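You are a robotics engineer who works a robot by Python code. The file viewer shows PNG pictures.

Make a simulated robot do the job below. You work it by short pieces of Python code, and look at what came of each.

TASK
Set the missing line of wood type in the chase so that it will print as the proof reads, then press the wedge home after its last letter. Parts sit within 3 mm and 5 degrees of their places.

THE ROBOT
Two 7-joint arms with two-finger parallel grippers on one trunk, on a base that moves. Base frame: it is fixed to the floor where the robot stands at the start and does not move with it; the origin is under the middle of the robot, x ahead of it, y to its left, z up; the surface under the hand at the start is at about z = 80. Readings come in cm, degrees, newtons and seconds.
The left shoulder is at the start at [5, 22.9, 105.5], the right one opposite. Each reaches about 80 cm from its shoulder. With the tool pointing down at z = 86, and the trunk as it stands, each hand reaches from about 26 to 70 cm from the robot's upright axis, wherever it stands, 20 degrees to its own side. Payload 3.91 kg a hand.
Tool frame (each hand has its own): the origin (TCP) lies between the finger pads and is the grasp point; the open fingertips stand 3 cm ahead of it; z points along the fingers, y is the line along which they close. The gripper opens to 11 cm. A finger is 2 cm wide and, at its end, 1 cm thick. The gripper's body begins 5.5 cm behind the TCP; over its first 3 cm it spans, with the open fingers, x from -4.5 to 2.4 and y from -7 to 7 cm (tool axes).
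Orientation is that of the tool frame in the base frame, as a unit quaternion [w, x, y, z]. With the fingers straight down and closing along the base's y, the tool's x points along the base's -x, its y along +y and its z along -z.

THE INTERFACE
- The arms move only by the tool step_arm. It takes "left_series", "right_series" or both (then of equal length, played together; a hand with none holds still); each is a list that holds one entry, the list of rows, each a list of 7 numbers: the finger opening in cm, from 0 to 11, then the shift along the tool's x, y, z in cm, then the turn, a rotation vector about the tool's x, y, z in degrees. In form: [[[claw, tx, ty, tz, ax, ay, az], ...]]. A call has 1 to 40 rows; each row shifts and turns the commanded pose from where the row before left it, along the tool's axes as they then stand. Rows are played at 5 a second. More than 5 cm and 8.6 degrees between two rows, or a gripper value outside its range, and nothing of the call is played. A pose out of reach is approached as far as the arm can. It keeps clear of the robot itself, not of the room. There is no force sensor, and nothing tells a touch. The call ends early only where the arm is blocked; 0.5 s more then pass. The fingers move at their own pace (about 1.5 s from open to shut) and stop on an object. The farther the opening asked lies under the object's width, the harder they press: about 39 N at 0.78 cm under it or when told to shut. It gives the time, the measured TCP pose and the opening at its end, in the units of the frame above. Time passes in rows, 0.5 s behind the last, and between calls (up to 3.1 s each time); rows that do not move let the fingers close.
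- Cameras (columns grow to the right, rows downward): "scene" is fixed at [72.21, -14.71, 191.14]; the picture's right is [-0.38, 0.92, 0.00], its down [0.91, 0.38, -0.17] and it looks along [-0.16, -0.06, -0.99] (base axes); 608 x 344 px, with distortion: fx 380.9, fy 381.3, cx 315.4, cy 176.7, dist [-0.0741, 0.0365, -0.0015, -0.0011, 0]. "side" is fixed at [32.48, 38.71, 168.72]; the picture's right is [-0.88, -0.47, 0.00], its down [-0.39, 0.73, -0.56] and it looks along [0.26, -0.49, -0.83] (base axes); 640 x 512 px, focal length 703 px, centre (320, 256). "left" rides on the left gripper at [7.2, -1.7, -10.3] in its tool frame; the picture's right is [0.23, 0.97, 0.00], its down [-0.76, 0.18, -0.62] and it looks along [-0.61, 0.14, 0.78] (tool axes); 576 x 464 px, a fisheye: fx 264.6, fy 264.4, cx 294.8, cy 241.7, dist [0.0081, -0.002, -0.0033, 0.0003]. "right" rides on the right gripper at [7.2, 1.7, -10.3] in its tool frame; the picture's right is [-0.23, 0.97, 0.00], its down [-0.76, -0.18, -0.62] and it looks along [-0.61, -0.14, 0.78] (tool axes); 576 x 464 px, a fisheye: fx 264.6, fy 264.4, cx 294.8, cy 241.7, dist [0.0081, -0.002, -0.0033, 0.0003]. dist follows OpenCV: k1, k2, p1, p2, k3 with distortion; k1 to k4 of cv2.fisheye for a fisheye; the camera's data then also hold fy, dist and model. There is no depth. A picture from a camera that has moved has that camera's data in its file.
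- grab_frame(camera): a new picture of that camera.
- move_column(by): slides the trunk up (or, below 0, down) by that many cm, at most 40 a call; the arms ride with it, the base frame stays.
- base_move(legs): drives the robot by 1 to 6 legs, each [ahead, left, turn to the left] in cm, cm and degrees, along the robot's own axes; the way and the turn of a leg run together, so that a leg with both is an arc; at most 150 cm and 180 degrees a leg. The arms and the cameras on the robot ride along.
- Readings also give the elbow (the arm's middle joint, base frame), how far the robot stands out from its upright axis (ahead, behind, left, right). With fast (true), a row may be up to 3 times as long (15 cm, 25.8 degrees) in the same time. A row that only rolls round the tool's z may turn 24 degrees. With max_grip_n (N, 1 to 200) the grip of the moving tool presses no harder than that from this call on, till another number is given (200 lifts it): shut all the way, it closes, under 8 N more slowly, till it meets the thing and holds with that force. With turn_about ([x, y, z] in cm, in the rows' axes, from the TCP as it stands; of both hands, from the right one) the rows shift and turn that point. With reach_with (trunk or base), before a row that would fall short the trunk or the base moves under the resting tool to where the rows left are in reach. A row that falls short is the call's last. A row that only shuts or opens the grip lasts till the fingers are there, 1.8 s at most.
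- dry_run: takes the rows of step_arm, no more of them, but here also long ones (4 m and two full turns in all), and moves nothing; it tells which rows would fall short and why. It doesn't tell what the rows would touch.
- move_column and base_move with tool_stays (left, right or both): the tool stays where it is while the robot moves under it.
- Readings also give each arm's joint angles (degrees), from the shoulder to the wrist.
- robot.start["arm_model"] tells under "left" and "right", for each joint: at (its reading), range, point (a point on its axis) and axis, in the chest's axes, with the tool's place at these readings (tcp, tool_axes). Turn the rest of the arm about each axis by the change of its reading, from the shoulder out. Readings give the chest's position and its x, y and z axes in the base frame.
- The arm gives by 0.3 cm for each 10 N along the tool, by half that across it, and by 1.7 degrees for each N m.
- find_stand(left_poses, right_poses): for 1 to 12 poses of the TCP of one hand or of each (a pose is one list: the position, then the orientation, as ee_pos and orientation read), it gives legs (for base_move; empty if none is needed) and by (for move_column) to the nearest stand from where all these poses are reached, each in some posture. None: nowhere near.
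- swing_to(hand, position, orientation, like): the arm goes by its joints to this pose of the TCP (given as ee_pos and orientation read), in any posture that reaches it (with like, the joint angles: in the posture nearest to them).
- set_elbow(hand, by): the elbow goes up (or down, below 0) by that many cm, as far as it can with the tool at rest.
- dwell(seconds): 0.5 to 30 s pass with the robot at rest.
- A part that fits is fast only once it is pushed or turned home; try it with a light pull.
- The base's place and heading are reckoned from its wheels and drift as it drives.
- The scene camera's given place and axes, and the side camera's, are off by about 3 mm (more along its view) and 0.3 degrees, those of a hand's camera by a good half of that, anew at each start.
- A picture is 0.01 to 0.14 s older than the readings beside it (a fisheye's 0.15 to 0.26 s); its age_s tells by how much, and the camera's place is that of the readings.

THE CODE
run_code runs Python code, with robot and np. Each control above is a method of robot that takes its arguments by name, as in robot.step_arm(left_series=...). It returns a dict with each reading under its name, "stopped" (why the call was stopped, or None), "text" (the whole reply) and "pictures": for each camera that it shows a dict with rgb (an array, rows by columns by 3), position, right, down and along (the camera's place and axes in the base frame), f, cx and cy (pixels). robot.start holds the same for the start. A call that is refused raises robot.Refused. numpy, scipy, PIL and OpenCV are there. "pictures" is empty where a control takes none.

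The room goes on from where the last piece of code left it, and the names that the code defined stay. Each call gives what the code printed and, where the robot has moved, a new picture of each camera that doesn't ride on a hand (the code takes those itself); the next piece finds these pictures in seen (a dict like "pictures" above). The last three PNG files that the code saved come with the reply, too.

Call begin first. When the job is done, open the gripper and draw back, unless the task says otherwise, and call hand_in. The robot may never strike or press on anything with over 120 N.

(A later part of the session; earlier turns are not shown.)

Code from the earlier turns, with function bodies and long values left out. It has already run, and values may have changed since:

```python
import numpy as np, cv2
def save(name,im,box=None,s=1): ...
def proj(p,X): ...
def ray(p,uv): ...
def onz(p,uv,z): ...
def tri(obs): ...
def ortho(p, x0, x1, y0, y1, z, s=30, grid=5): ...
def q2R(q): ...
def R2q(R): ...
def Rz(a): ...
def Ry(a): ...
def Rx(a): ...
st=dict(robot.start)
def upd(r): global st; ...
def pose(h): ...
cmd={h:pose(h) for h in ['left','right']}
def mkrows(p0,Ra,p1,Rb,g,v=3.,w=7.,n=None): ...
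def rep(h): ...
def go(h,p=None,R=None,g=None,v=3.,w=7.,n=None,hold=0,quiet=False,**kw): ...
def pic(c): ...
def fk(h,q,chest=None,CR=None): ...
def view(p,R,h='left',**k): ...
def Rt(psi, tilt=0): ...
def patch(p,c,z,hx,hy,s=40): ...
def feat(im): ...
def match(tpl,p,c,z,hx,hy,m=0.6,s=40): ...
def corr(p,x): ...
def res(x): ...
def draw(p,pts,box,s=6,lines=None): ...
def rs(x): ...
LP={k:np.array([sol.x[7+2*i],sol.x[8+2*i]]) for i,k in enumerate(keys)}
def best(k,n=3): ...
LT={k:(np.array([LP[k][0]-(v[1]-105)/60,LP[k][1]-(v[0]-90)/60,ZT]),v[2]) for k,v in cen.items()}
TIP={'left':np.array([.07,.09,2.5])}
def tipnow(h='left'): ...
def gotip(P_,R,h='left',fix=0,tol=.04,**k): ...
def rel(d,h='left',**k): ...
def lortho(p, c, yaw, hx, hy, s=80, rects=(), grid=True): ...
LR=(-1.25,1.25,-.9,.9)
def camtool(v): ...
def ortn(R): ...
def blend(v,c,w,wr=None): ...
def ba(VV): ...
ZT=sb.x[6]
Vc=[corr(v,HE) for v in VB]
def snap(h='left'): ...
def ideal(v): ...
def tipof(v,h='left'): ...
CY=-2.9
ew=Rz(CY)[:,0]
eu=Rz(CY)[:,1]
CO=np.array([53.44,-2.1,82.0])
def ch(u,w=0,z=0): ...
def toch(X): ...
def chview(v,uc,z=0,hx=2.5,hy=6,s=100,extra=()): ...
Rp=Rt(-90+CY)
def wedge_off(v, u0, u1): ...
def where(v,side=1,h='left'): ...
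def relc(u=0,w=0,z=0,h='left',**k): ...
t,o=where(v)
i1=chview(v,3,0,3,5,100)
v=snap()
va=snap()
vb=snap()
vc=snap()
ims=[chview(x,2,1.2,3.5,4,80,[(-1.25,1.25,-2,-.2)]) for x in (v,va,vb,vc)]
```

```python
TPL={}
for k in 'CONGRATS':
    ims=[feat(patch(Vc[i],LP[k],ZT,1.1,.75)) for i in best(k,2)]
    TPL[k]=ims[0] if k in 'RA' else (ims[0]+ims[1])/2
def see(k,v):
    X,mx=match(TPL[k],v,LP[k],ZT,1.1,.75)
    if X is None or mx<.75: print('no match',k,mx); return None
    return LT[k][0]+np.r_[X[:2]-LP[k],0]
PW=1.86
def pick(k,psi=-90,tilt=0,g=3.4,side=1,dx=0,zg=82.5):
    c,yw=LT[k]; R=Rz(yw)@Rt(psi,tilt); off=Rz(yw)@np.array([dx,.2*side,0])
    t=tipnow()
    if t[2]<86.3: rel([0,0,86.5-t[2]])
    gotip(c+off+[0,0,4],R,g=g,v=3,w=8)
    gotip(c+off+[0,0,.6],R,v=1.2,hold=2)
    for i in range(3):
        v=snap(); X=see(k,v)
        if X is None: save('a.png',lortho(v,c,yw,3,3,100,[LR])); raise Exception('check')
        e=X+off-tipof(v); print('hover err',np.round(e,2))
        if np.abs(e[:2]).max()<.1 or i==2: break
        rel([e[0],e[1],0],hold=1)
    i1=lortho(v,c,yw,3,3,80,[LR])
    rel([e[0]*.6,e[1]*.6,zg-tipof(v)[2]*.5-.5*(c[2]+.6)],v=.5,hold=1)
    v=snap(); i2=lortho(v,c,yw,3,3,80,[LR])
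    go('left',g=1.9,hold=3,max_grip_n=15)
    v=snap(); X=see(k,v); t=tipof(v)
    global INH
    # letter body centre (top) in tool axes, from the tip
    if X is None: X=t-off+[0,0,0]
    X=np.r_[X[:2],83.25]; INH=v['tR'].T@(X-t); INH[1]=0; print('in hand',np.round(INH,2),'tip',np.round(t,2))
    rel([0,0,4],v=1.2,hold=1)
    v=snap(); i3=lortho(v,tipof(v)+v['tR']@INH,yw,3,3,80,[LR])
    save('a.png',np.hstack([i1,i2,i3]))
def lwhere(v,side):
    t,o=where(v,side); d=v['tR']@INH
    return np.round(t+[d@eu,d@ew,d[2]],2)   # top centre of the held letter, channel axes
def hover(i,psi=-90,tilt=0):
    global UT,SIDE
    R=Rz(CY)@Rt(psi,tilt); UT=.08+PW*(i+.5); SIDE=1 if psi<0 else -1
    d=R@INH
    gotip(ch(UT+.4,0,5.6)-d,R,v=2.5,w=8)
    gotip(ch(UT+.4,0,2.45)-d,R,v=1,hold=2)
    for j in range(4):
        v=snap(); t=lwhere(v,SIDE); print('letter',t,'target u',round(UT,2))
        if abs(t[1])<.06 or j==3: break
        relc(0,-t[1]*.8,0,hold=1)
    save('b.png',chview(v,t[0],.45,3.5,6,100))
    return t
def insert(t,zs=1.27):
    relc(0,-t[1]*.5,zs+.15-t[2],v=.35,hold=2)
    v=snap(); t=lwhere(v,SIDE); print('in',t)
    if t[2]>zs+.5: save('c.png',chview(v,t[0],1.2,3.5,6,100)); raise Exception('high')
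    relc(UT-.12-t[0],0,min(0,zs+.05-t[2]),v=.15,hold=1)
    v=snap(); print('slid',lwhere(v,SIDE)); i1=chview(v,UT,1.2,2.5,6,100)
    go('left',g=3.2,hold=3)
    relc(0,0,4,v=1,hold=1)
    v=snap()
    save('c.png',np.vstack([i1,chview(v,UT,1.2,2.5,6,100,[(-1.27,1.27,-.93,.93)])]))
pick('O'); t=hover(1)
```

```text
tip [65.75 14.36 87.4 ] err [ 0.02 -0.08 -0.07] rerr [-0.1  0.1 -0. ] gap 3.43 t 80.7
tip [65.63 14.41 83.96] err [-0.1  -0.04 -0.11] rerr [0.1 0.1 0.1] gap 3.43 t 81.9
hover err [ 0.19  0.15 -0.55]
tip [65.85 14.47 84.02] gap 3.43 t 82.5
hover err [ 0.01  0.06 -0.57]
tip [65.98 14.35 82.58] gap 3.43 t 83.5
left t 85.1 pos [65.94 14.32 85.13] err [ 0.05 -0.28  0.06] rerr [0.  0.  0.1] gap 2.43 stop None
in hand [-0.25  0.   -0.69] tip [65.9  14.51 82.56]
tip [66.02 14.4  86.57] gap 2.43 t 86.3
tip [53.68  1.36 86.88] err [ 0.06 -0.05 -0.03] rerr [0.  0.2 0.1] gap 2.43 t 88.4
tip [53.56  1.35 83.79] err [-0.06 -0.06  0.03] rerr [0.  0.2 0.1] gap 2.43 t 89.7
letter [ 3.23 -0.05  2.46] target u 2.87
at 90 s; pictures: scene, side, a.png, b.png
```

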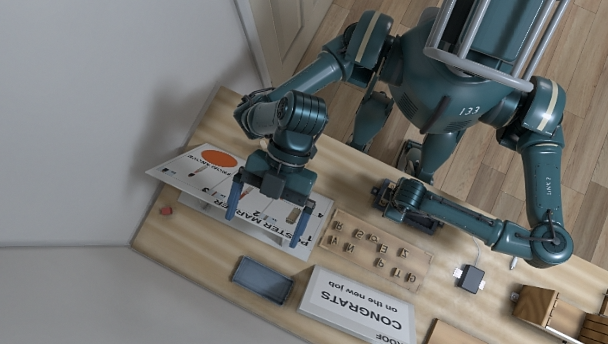

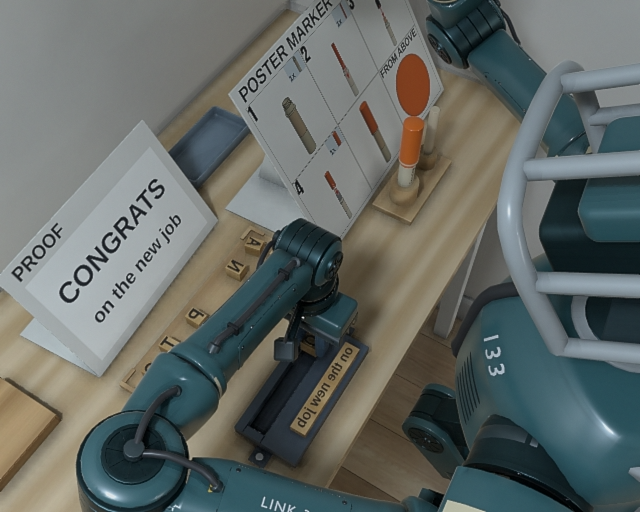

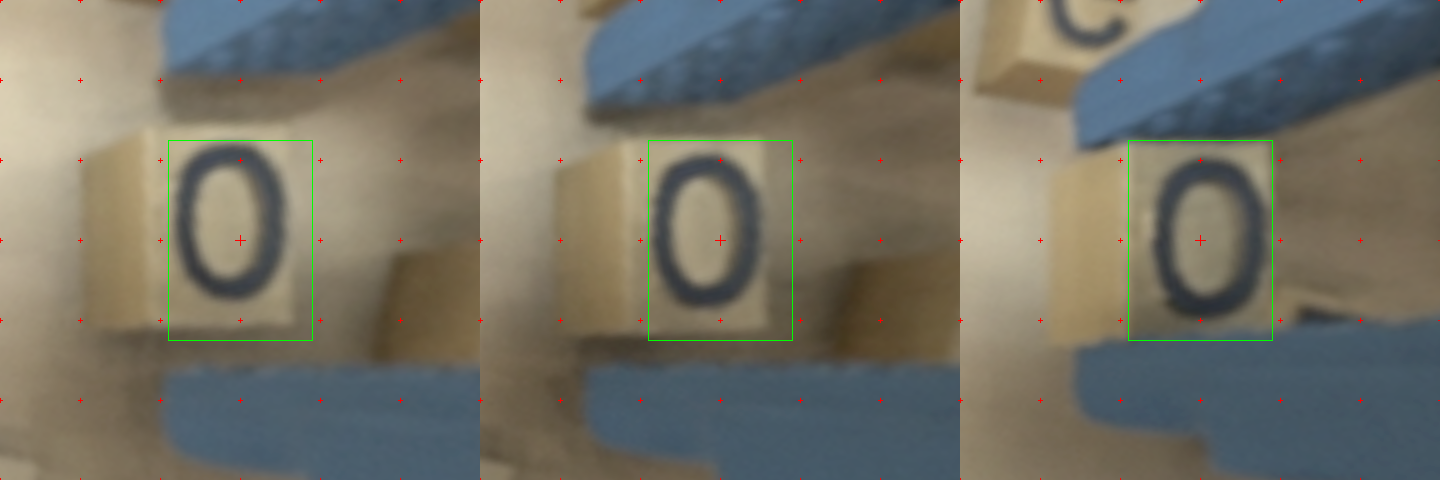

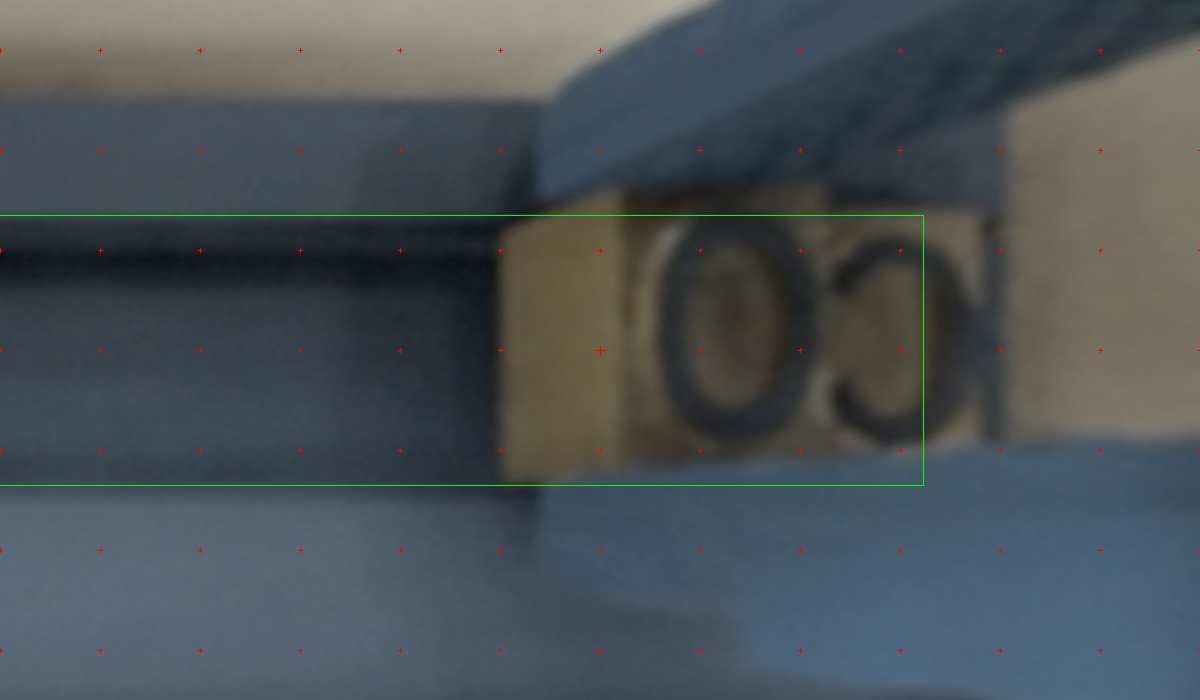

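```python
insert(t)
pick('N',dx=.05); t=hover(2)
```

```text
tip [53.45  1.46 82.67] gap 2.43 t 91.0
in [ 3.29 -0.01  1.4 ]
tip [53.53  0.78 82.75] gap 2.43 t 92.2
slid [ 2.72 -0.02  1.36]
left t 93.4 pos [53.5   0.82 85.24] err [-0.07 -0.03  0.05] rerr [ 0.2  0.1 -0. ] gap 3.24 stop None
tip [53.73  0.83 86.74] gap 3.24 t 94.7
tip [69.31 -4.35 87.47] err [-0.11  0.05 -0.  ] rerr [ 0.1 -0.1 -0.1] gap 3.4 t 96.7
tip [69.36 -4.38 84.03] err [-0.06  0.02 -0.04] rerr [ 0.1 -0.1 -0.1] gap 3.4 t 97.8
hover err [ 0.07 -0.11 -0.6 ]
tip [69.43 -4.52 84.12] gap 3.4 t 98.4
hover err [ 0.04 -0.03 -0.6 ]
tip [69.58 -4.5  82.52] gap 3.4 t 99.6
left t 101.2 pos [69.53 -4.53 85.06] err [0.06 0.01 0.01] rerr [ 0.1 -0.1 -0.1] gap 2.41 stop None
in hand [-0.2  0.  -0.7] tip [69.55 -4.57 82.55]
tip [69.61 -4.57 86.45] gap 2.41 t 102.6
tip [53.53  3.24 86.9 ] err [-0.18  0.02 -0.01] rerr [ 0.1 -0.1 -0.2] gap 2.41 t 104.8
tip [53.73  3.12 83.71] err [ 0.02 -0.11 -0.05] rerr [-0.  -0.2 -0.2] gap 2.41 t 106.0
letter [5.05 0.03 2.43] target u 4.73
at 106 s; pictures: scene, side, c.png, a.png, b.png
```

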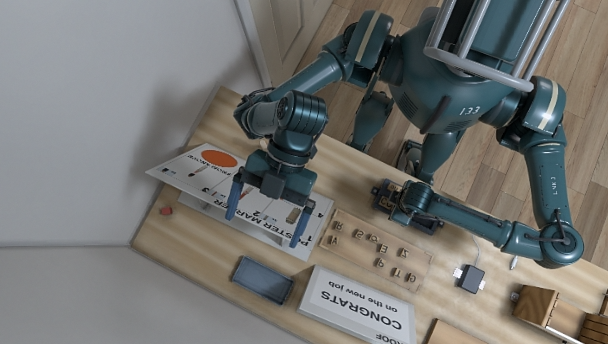

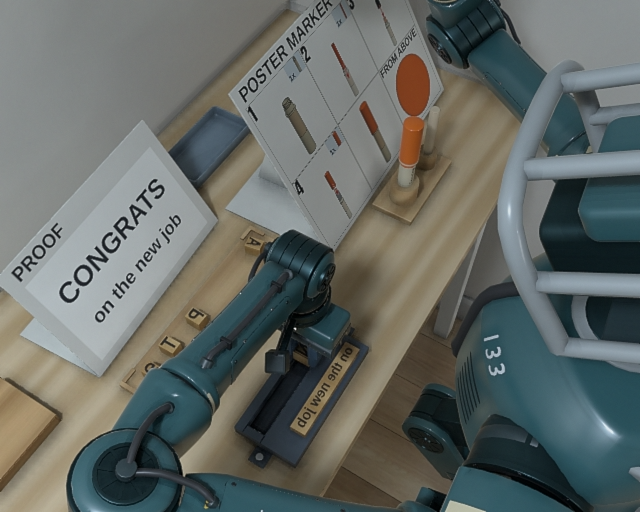

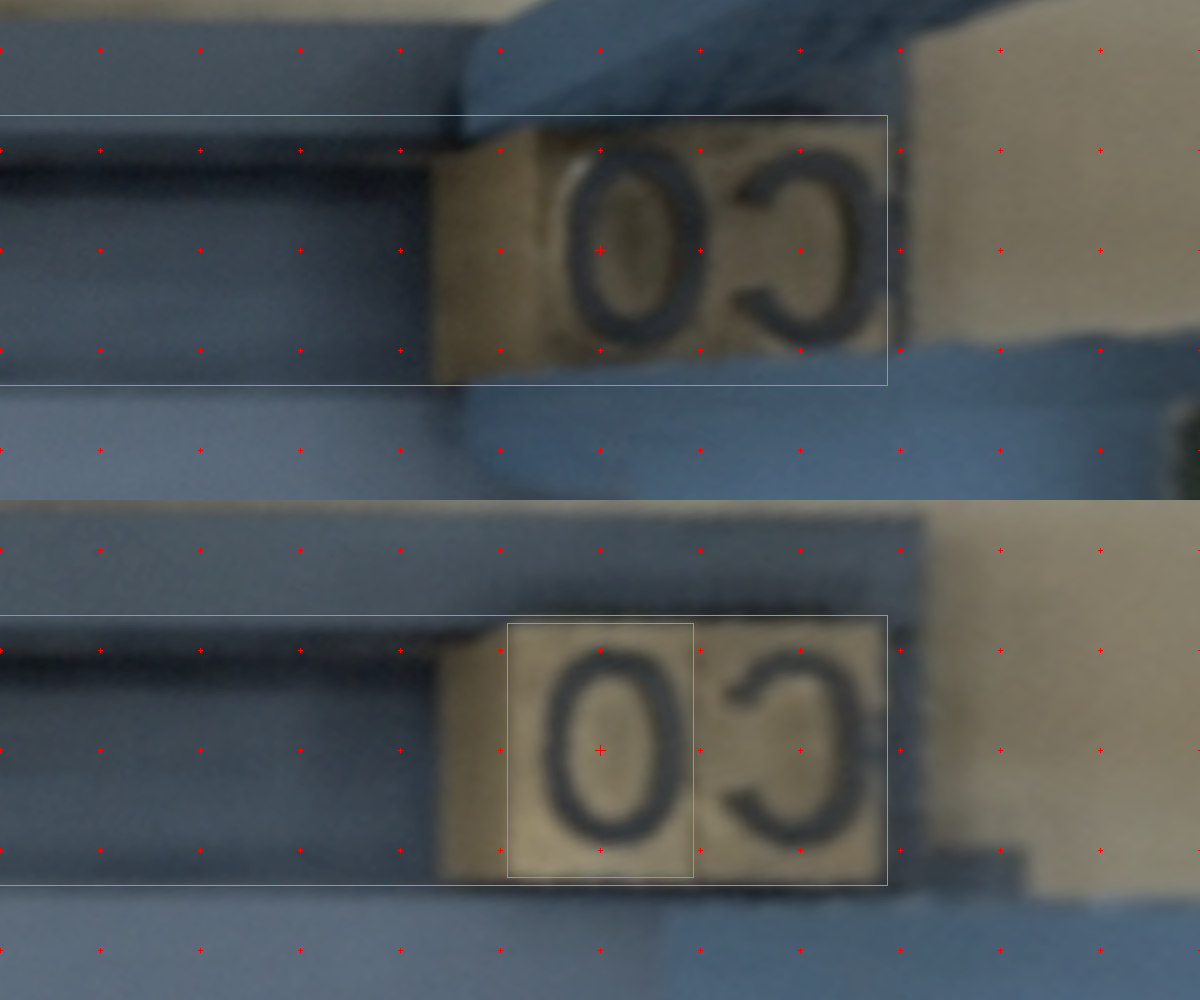

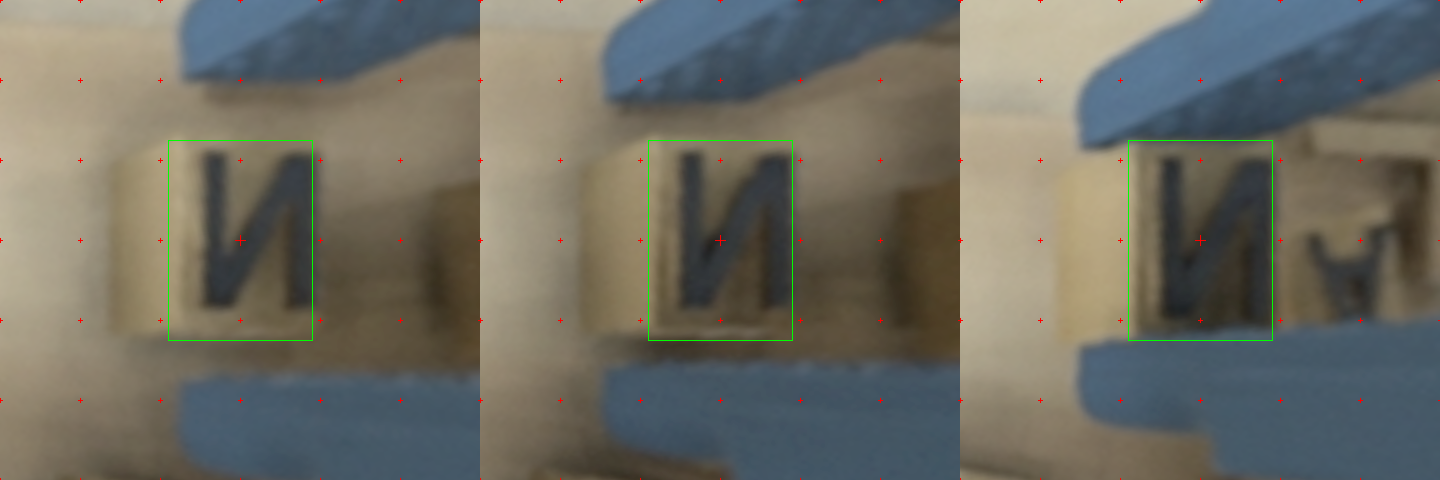

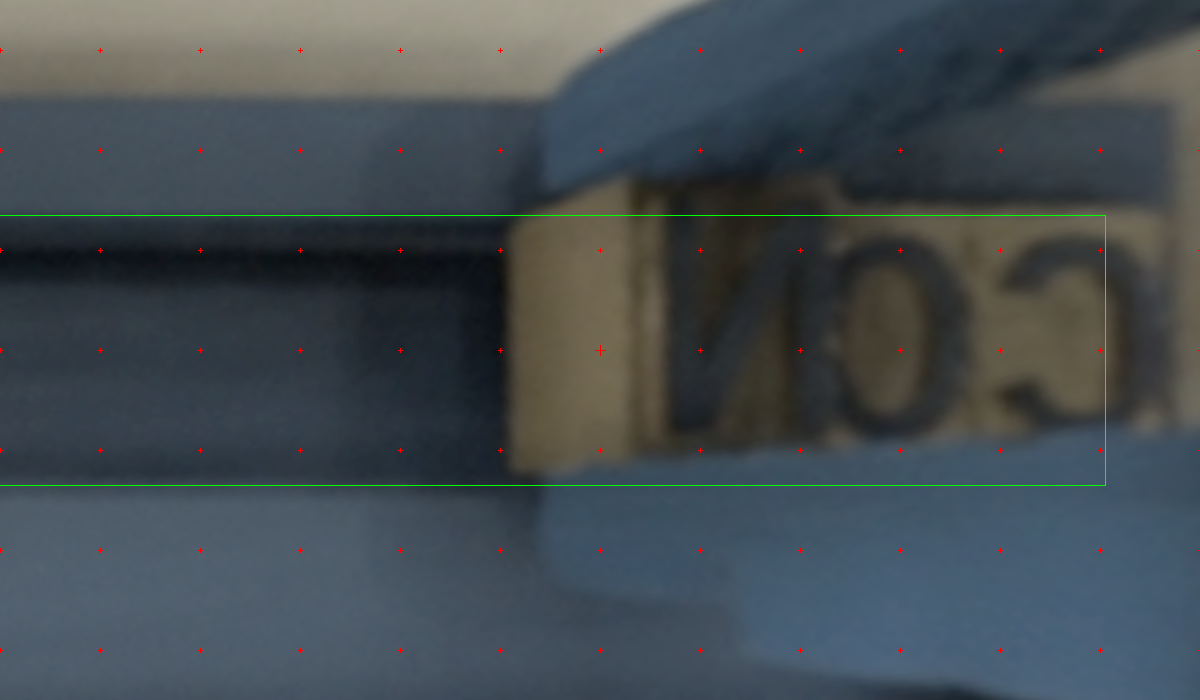

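```python
insert(t)
def dry(h,wps,g=3.4):
    p,R=cmd[h]; rows=[]
    for P_,R_ in wps:
        P_=np.array(P_,float)-R_@TIP.get(h,TIP['left']); rows+=mkrows(p,R,P_,R_,g,15,25); p,R=P_,R_
    r=robot.dry_run(**{h+'_series':[rows]}); print(r['text']); return r
c,yw=LT['G']
dry('left',[(c+[-4,-4,5],Rt(0)),(c+[0,0,4],Rt(90+yw)),(c+[0,0,-1],Rt(90+yw))]);
```

```text
tip [53.75  3.18 82.76] gap 2.41 t 107.1
in [ 5.1  -0.01  1.48]
tip [53.71  2.68 82.65] gap 2.41 t 108.2
slid [ 4.63 -0.    1.3 ]
left t 109.4 pos [53.61  2.71 84.98] err [-0.01 -0.01 -0.16] rerr [-0.  -0.2 -0.2] gap 3.23 stop None
tip [53.48  2.81 86.68] gap 3.23 t 110.6
every row is in reach
at 111 s; pictures: scene, side, c.png
```

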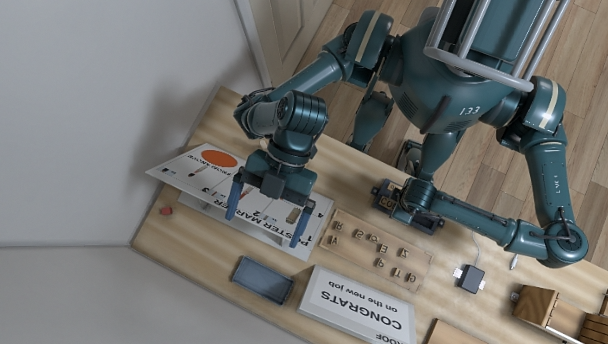

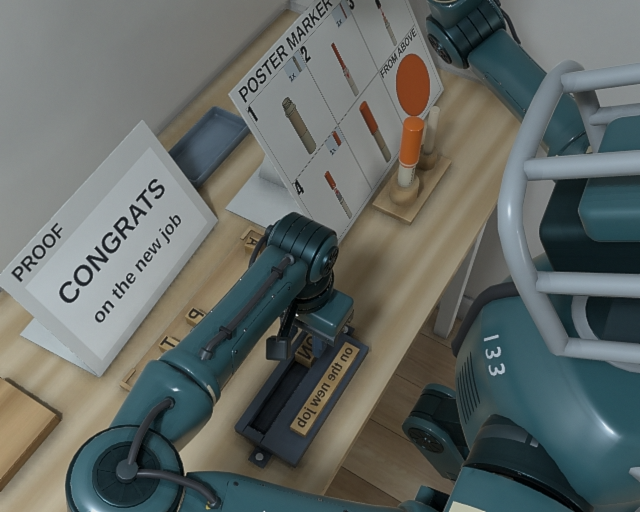

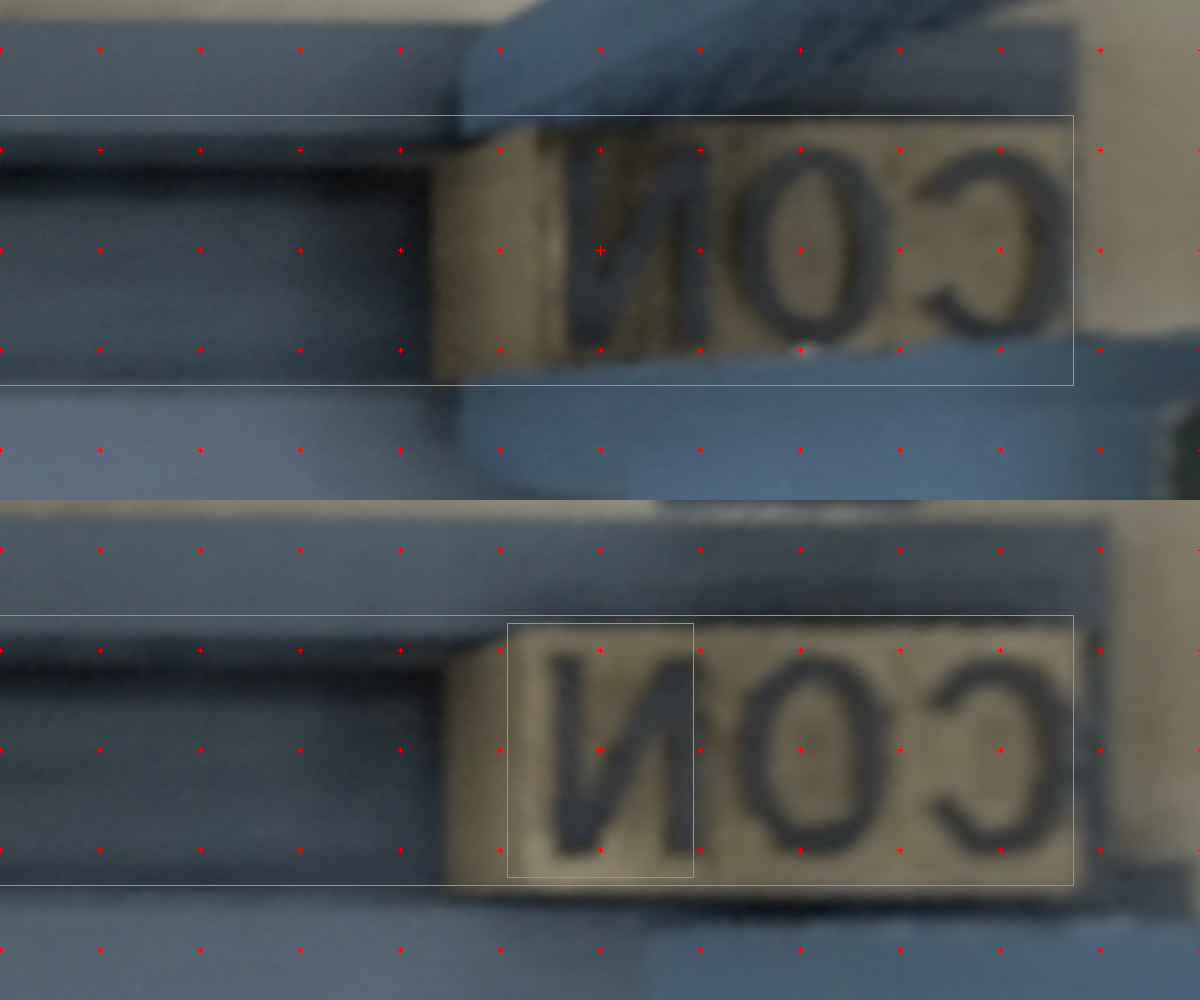

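```python
gotip([64,10,88.5],Rt(0),g=3.4,w=8)
pick('G',psi=90,side=-1)
print(st['left_joint angles'])
gotip([63,10,89],Rt(0),w=8)
t=hover(3)
```

```text
tip [64.03 10.1  88.6 ] err [0.03 0.1  0.1 ] rerr [-0.1 -0.1  0. ] gap 3.41 t 113.5
tip [70.4  14.09 87.43] err [ 0.07 -0.03 -0.04] rerr [0.1 0.2 0. ] gap 3.41 t 116.5
tip [70.36 14.09 84.1 ] err [ 0.03 -0.03  0.03] rerr [ 0.1  0.1 -0.1] gap 3.41 t 117.6
hover err [-0.01 -0.08 -0.61]
tip [70.4  14.03 82.54] gap 3.41 t 118.8
left t 120.4 pos [70.45 14.05 85.08] err [ 0.08 -0.05  0.04] rerr [0.1 0.2 0. ] gap 2.41 stop None
no match G 0.7404743432998657
in hand [-0.2   0.   -0.74] tip [70.34 14.01 82.51]
tip [70.35 14.03 86.47] gap 2.41 t 121.6
[110.8, 27.8, -116.7, 86.5, 110.1, -75.6, 140.2]
tip [62.99  9.96 88.96] err [-0.01 -0.04 -0.04] rerr [-0.1 -0.2  0.2] gap 2.41 t 124.6
tip [53.88  5.05 86.9 ] err [ 0.08 -0.04  0.04] rerr [-0.1 -0.1  0.1] gap 2.41 t 127.5
tip [53.84  5.05 83.81] err [ 0.04 -0.04  0.1 ] rerr [-0.1 -0.1  0.1] gap 2.41 t 128.8
letter [ 6.93 -0.03  2.5 ] target u 6.59
at 129 s; pictures: scene, side, a.png, b.png
```

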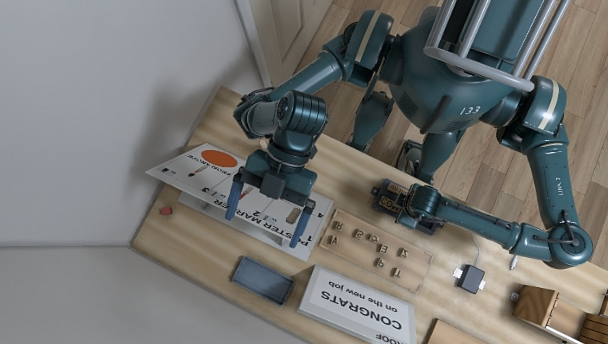

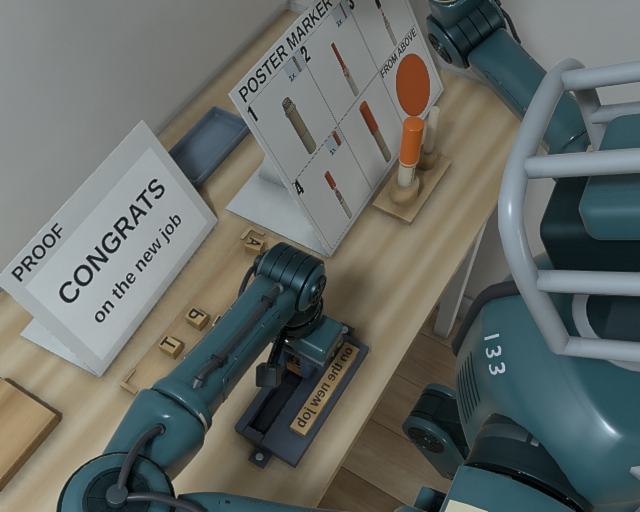

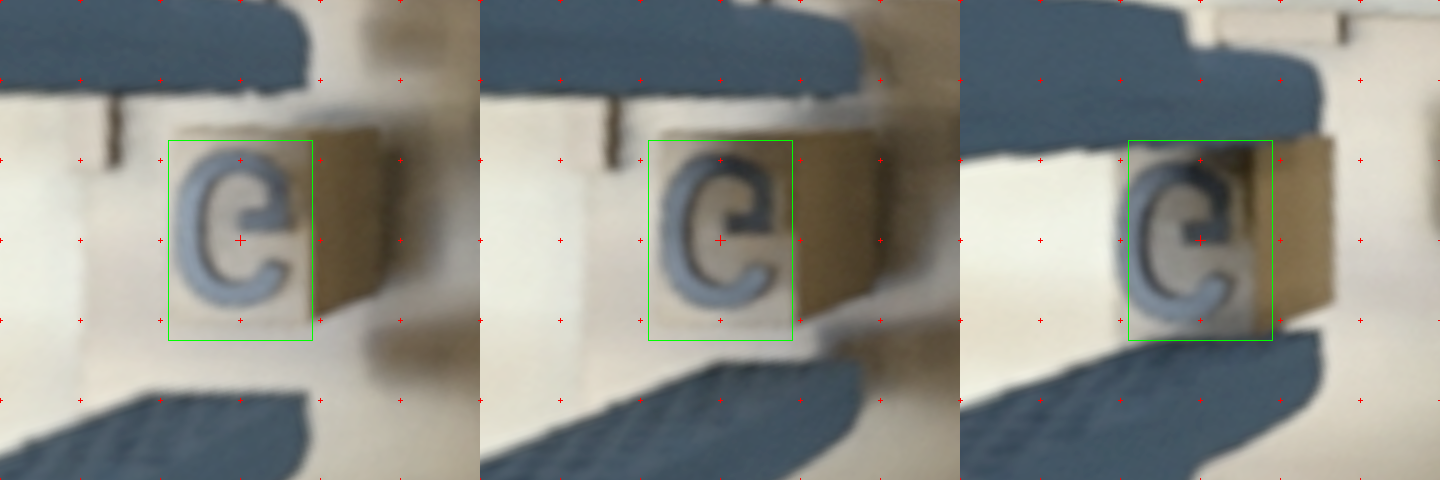

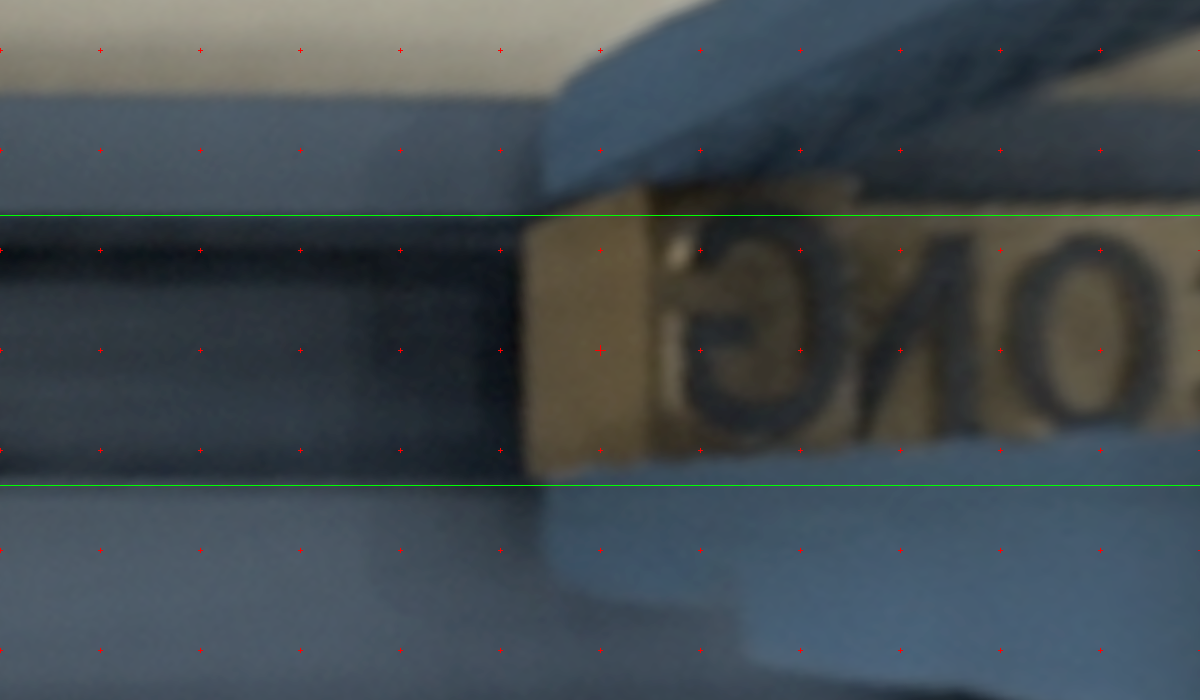

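```python
INH[0]=-.37
relc(.2,0,0,hold=1); v=snap(); t=lwhere(v,1); print(t)
if abs(t[1])>.07:
    relc(0,-t[1]*.8,0,hold=1); v=snap(); t=lwhere(v,1); print(t)
insert(t)
c,yw=LT['R']
gotip(c+[0,4,5],Rt(-90,12),g=3.0)
gotip(c+[0,.2,3],Rz(yw)@Rt(-90,12),hold=2)
v=snap(); save('a.png',v,None,2)
```

```text
tip [53.87  5.15 83.64] gap 2.41 t 129.3
[6.94 0.04 2.42]
tip [53.88  5.24 82.81] gap 2.41 t 130.4
in [ 6.96 -0.03  1.5 ]
tip [53.81  4.83 82.67] gap 2.41 t 131.5
slid [ 6.59 -0.08  1.31]
left t 132.7 pos [53.76  4.82 85.22] err [0.04 0.05 0.14] rerr [-0.1 -0.1 -0.1] gap 3.21 stop None
tip [53.62  4.78 86.62] gap 3.21 t 133.9
tip [64.9  -5.9  88.49] err [-0.01 -0.12  0.02] rerr [-0.  -0.2 -0.1] gap 2.98 t 135.7
tip [64.82 -9.83 86.39] err [-0.08 -0.25 -0.08] rerr [-0.  -0.1  0. ] gap 2.98 t 136.5
at 137 s; pictures: scene, side, c.png, a.png
```

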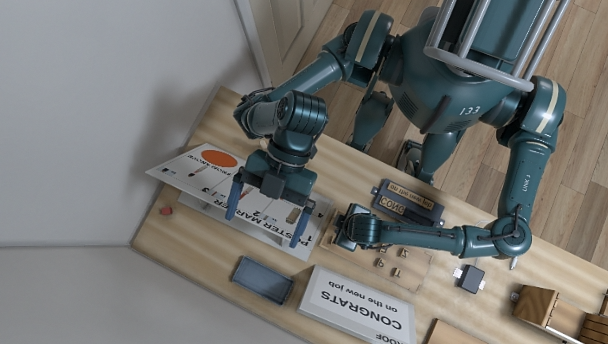

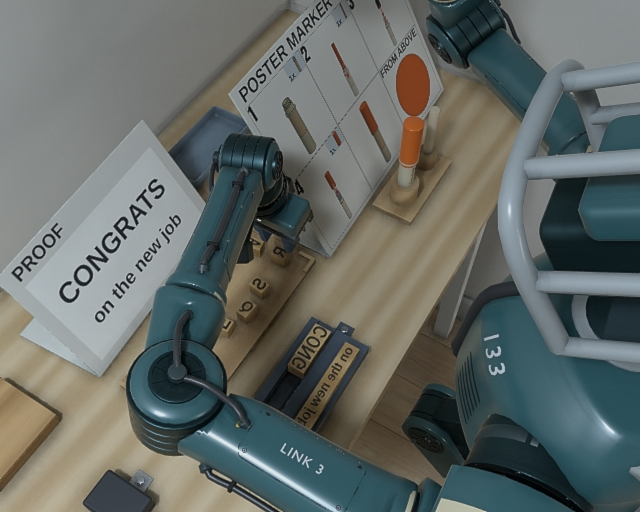

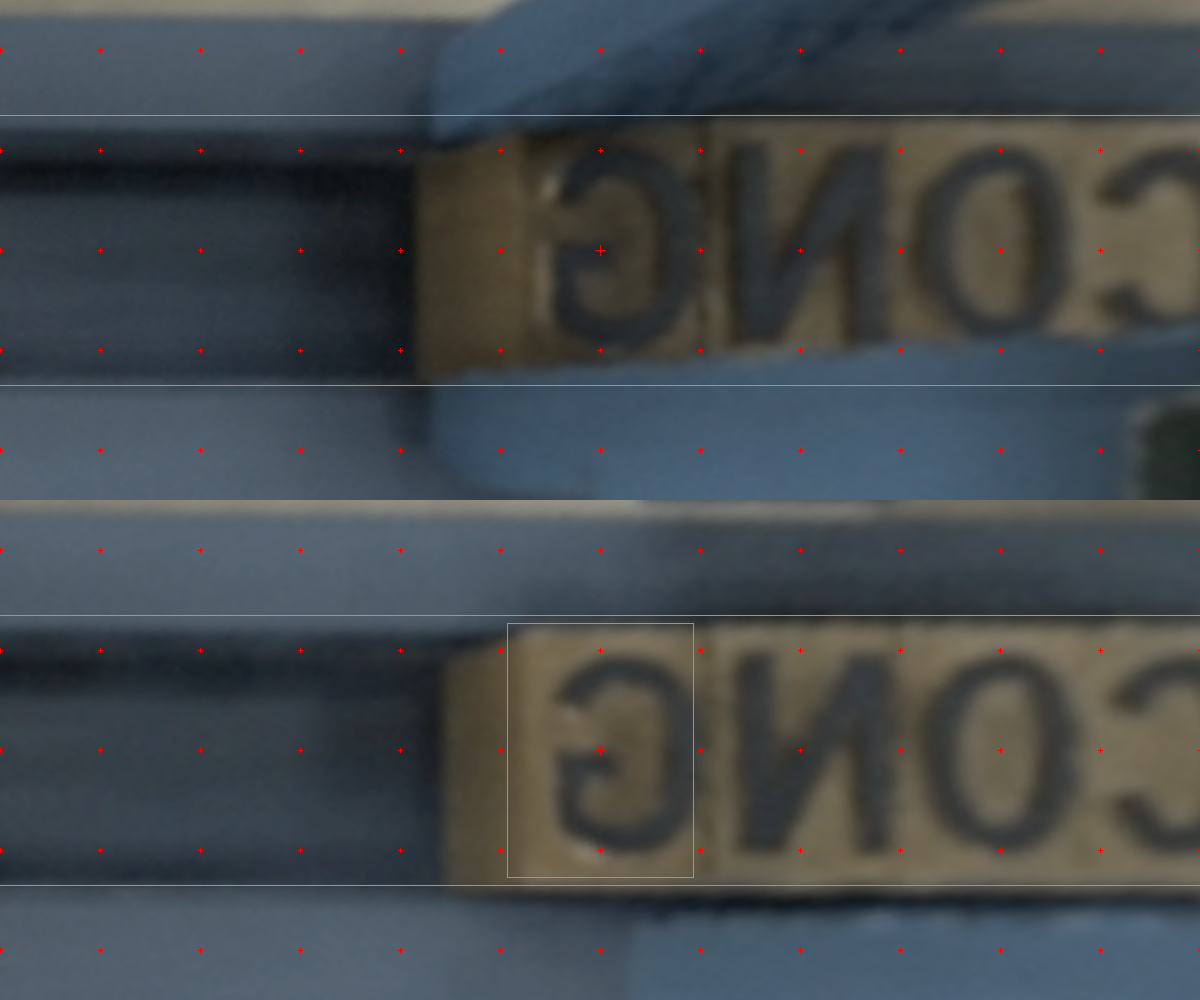

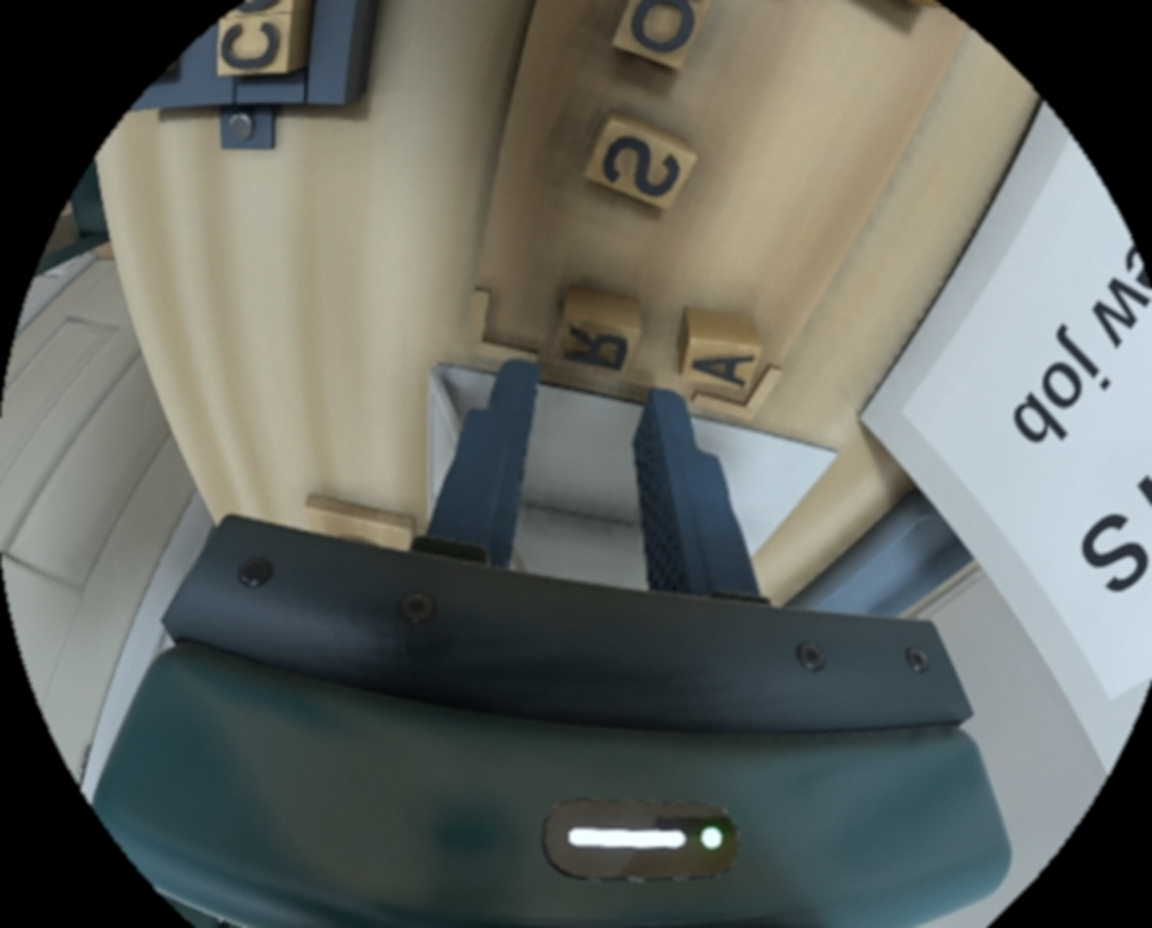

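```python
PW=1.845
c,yw=LT['R']; R=Rz(yw)@Rt(-90,12)
gotip(c+[-.08,.15,.8],R,v=1,hold=2)
v=snap(); X=see('R',v); print(X,tipof(v))
save('a.png',lortho(v,c+[1.5,0,-.2],yw,5,4,100,[(-2.75,-.25,-.9,.9)]))
```

```text
tip [64.73 -9.63 84.3 ] err [-0.1   0.    0.03] rerr [ 0.1 -0.  -0.1] gap 2.98 t 137.6
[64.94834479 -9.80516626 83.46885541] [64.72384688 -9.61616673 84.28815464]
at 138 s; pictures: scene, side, a.png
```

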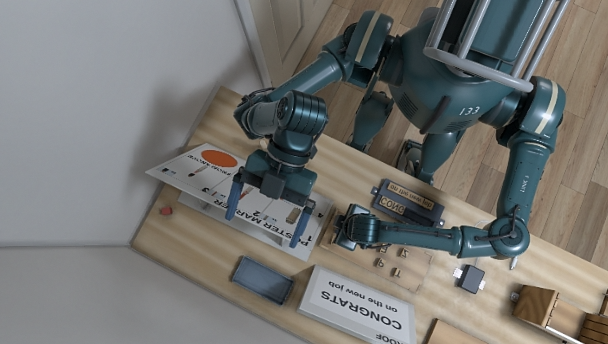

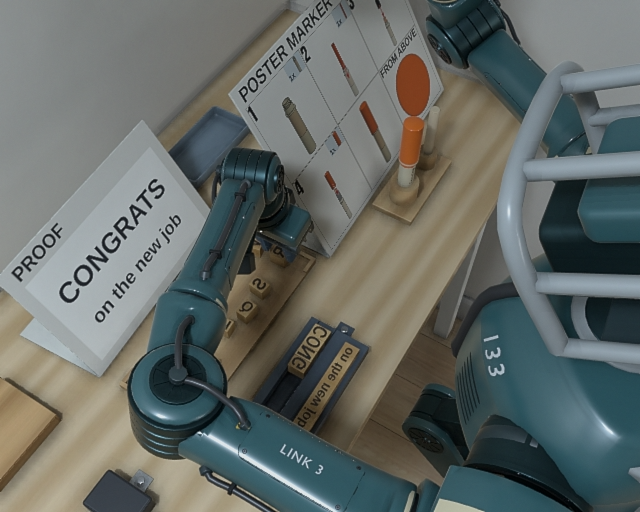

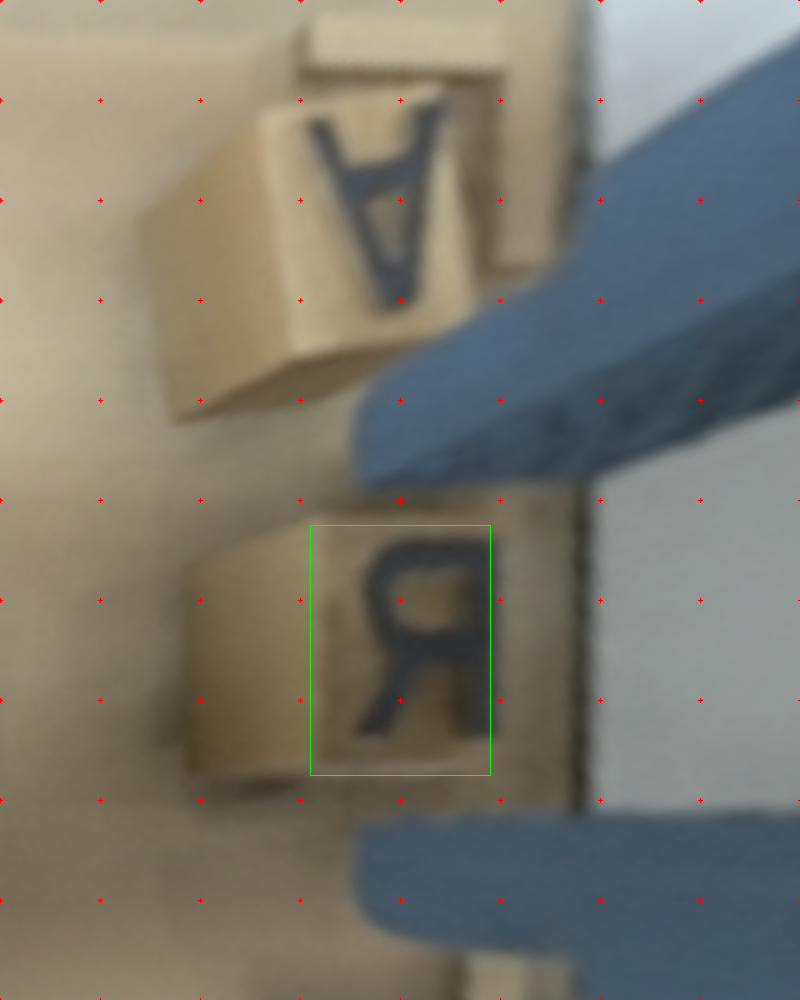

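```python
def grip(k,zg=82.55,side=1):
    global INH
    c,yw=LT[k]
    v=snap(); i2=lortho(v,c,yw,3,3,80,[LR]); X0=see(k,v); t0=tipof(v)
    go('left',g=1.9,hold=3,max_grip_n=15)
    v=snap(); X=see(k,v); t=tipof(v)
    if X is None: X=t+(X0-t0)
    X=np.r_[X[:2],83.25]; INH=v['tR'].T@(X-t); INH[1]=0; print('in hand',np.round(INH,2),'tip',np.round(t,2))
    i1=lortho(v,c,yw,3,3,80,[LR])
    rel([0,.5,4],v=1.2,hold=1)
    v=snap(); i3=lortho(v,tipof(v)+v['tR']@INH,yw,3,3,80,[LR])
    save('a.png',np.hstack([i2,i1,i3]))
rel([.17,0,-.3],hold=1); v=snap(); e=see('R',v)+[-.02,.15,0]-tipof(v); print(e)
if abs(e[0])>.1:
    rel([e[0]*.8,0,0],hold=1); v=snap(); e=see('R',v)+[-.02,.15,0]-tipof(v); print(e)
assert abs(e[0])<.14
rel([e[0]*.5,e[1]*.7,82.55-tipof(v)[2]],v=.4,hold=1)
grip('R')
t=hover(4,-90,12)
```

```text
tip [64.89 -9.65 83.96] gap 2.98 t 138.3
[-0.02136694  0.03849258 -0.42494047]
tip [64.96 -9.7  82.65] gap 2.98 t 139.4
left t 140.8 pos [64.92 -9.2  85.11] err [-0.03 -0.11 -0.02] rerr [-0.  -0.1  0. ] gap 2.45 stop None
in hand [-0.38  0.   -0.59] tip [64.97 -9.61 82.59]
tip [64.92 -9.   86.55] gap 2.45 t 142.3
tip [53.93  6.88 86.72] err [ 0.03 -0.04 -0.22] rerr [-0.2 -0.1 -0. ] gap 2.45 t 144.3
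tip [53.81  6.76 83.67] err [-0.09 -0.16 -0.12] rerr [-0.2  0.  -0. ] gap 2.45 t 145.5
letter [ 8.67 -0.06  2.38] target u 8.38
tip [54.01  6.97 83.62] gap 2.45 t 146.0
letter [ 8.81 -0.    2.32] target u 8.38
at 146 s; pictures: scene, side, a.png, b.png
```

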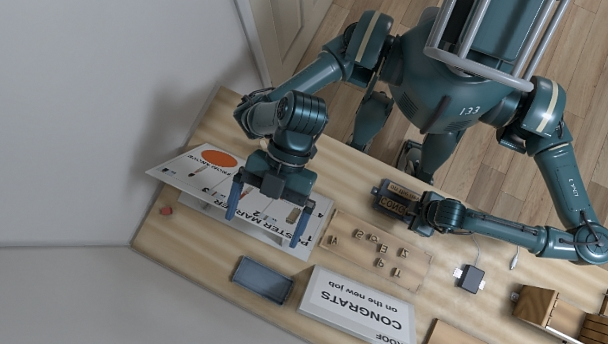

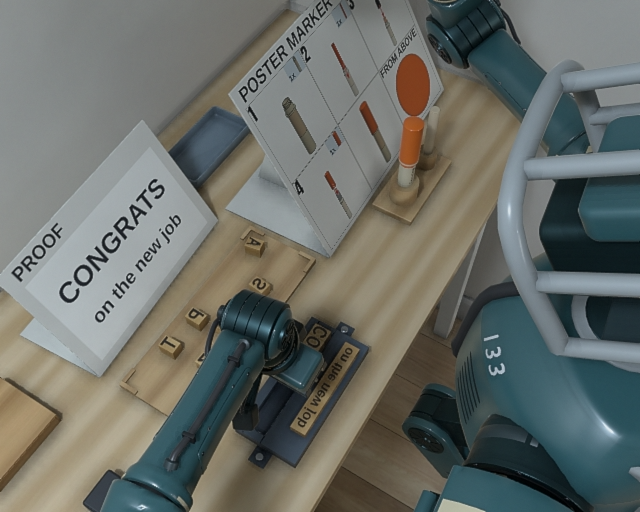

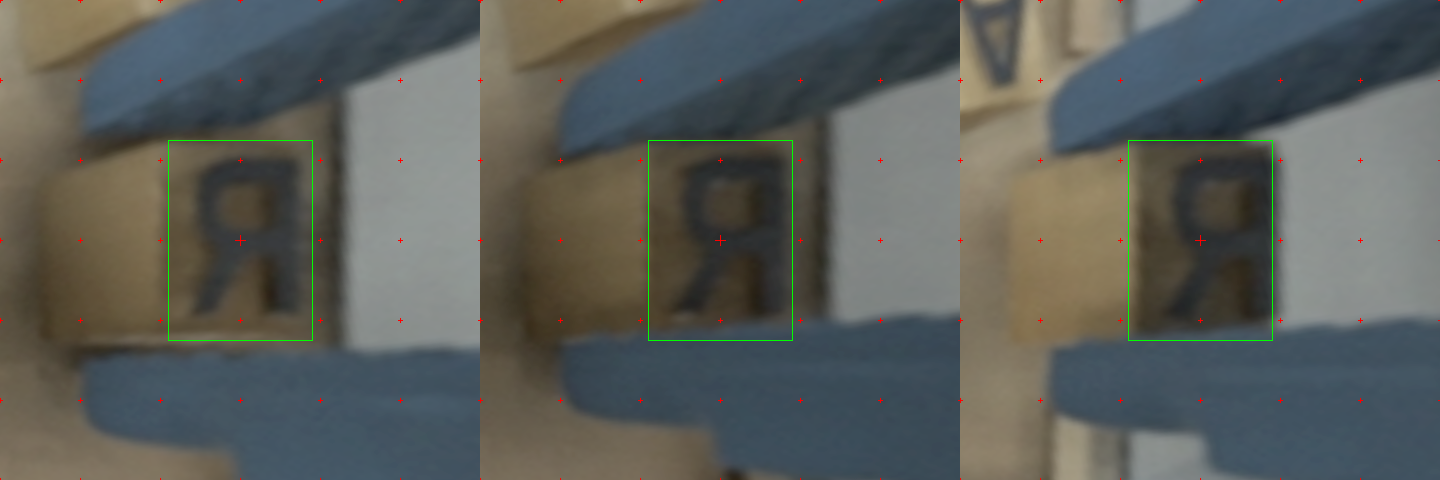

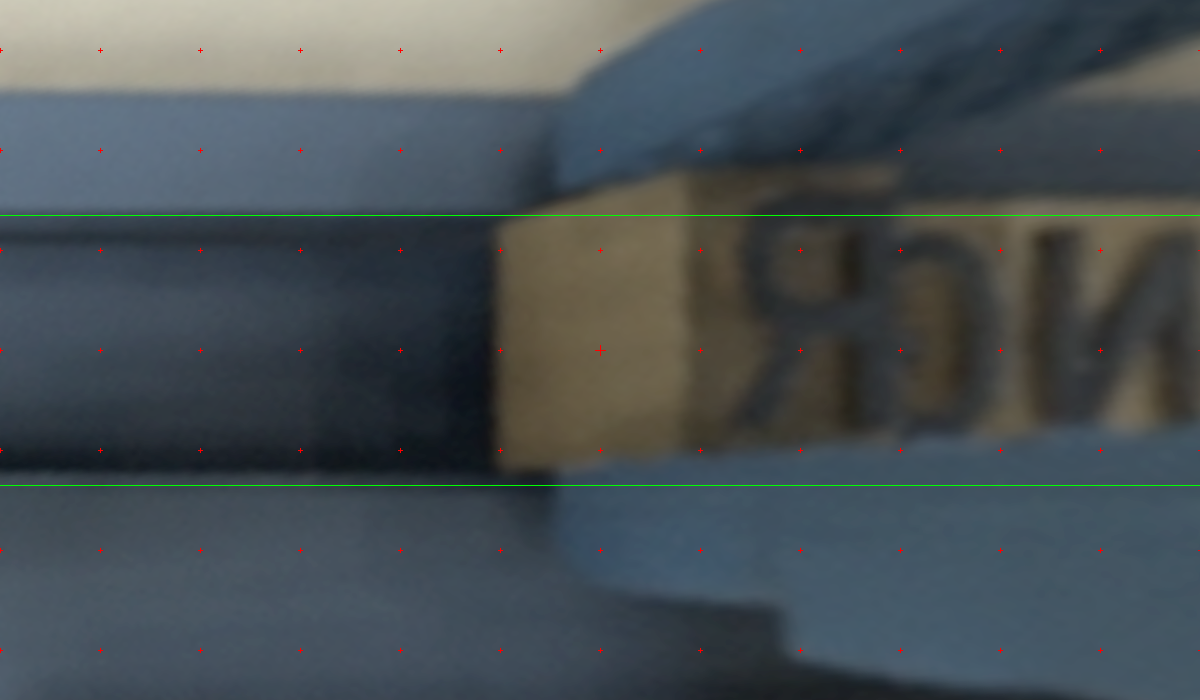

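```python
insert(t)
c,yw=LT['A']
Ra=Rz(yw)@Rt(-90,12); Rb=Rz(CY+180)@Rt(-90,12)
dry('left',[(c+[0,0,4],Ra),(c+[0,0,-1],Ra),(c+[0,3,5],Ra),([62,10,89],Rz(90)@Rt(-90,12)),(ch(10.6,0,5),Rb),(ch(10.6,0,.4),Rb)]);
```

```text
tip [54.    6.94 82.89] gap 2.45 t 147.1
in [ 8.75 -0.01  1.5 ]
tip [53.94  6.57 82.76] gap 2.45 t 148.5
slid [ 8.43 -0.04  1.36]
left t 149.7 pos [53.97  7.08 85.27] err [0.07 0.14 0.06] rerr [ 0.1  0.1 -0.2] gap 3.22 stop None
tip [53.92  6.28 86.74] gap 3.22 t 150.9
every row is in reach
at 151 s; pictures: scene, side, c.png
```

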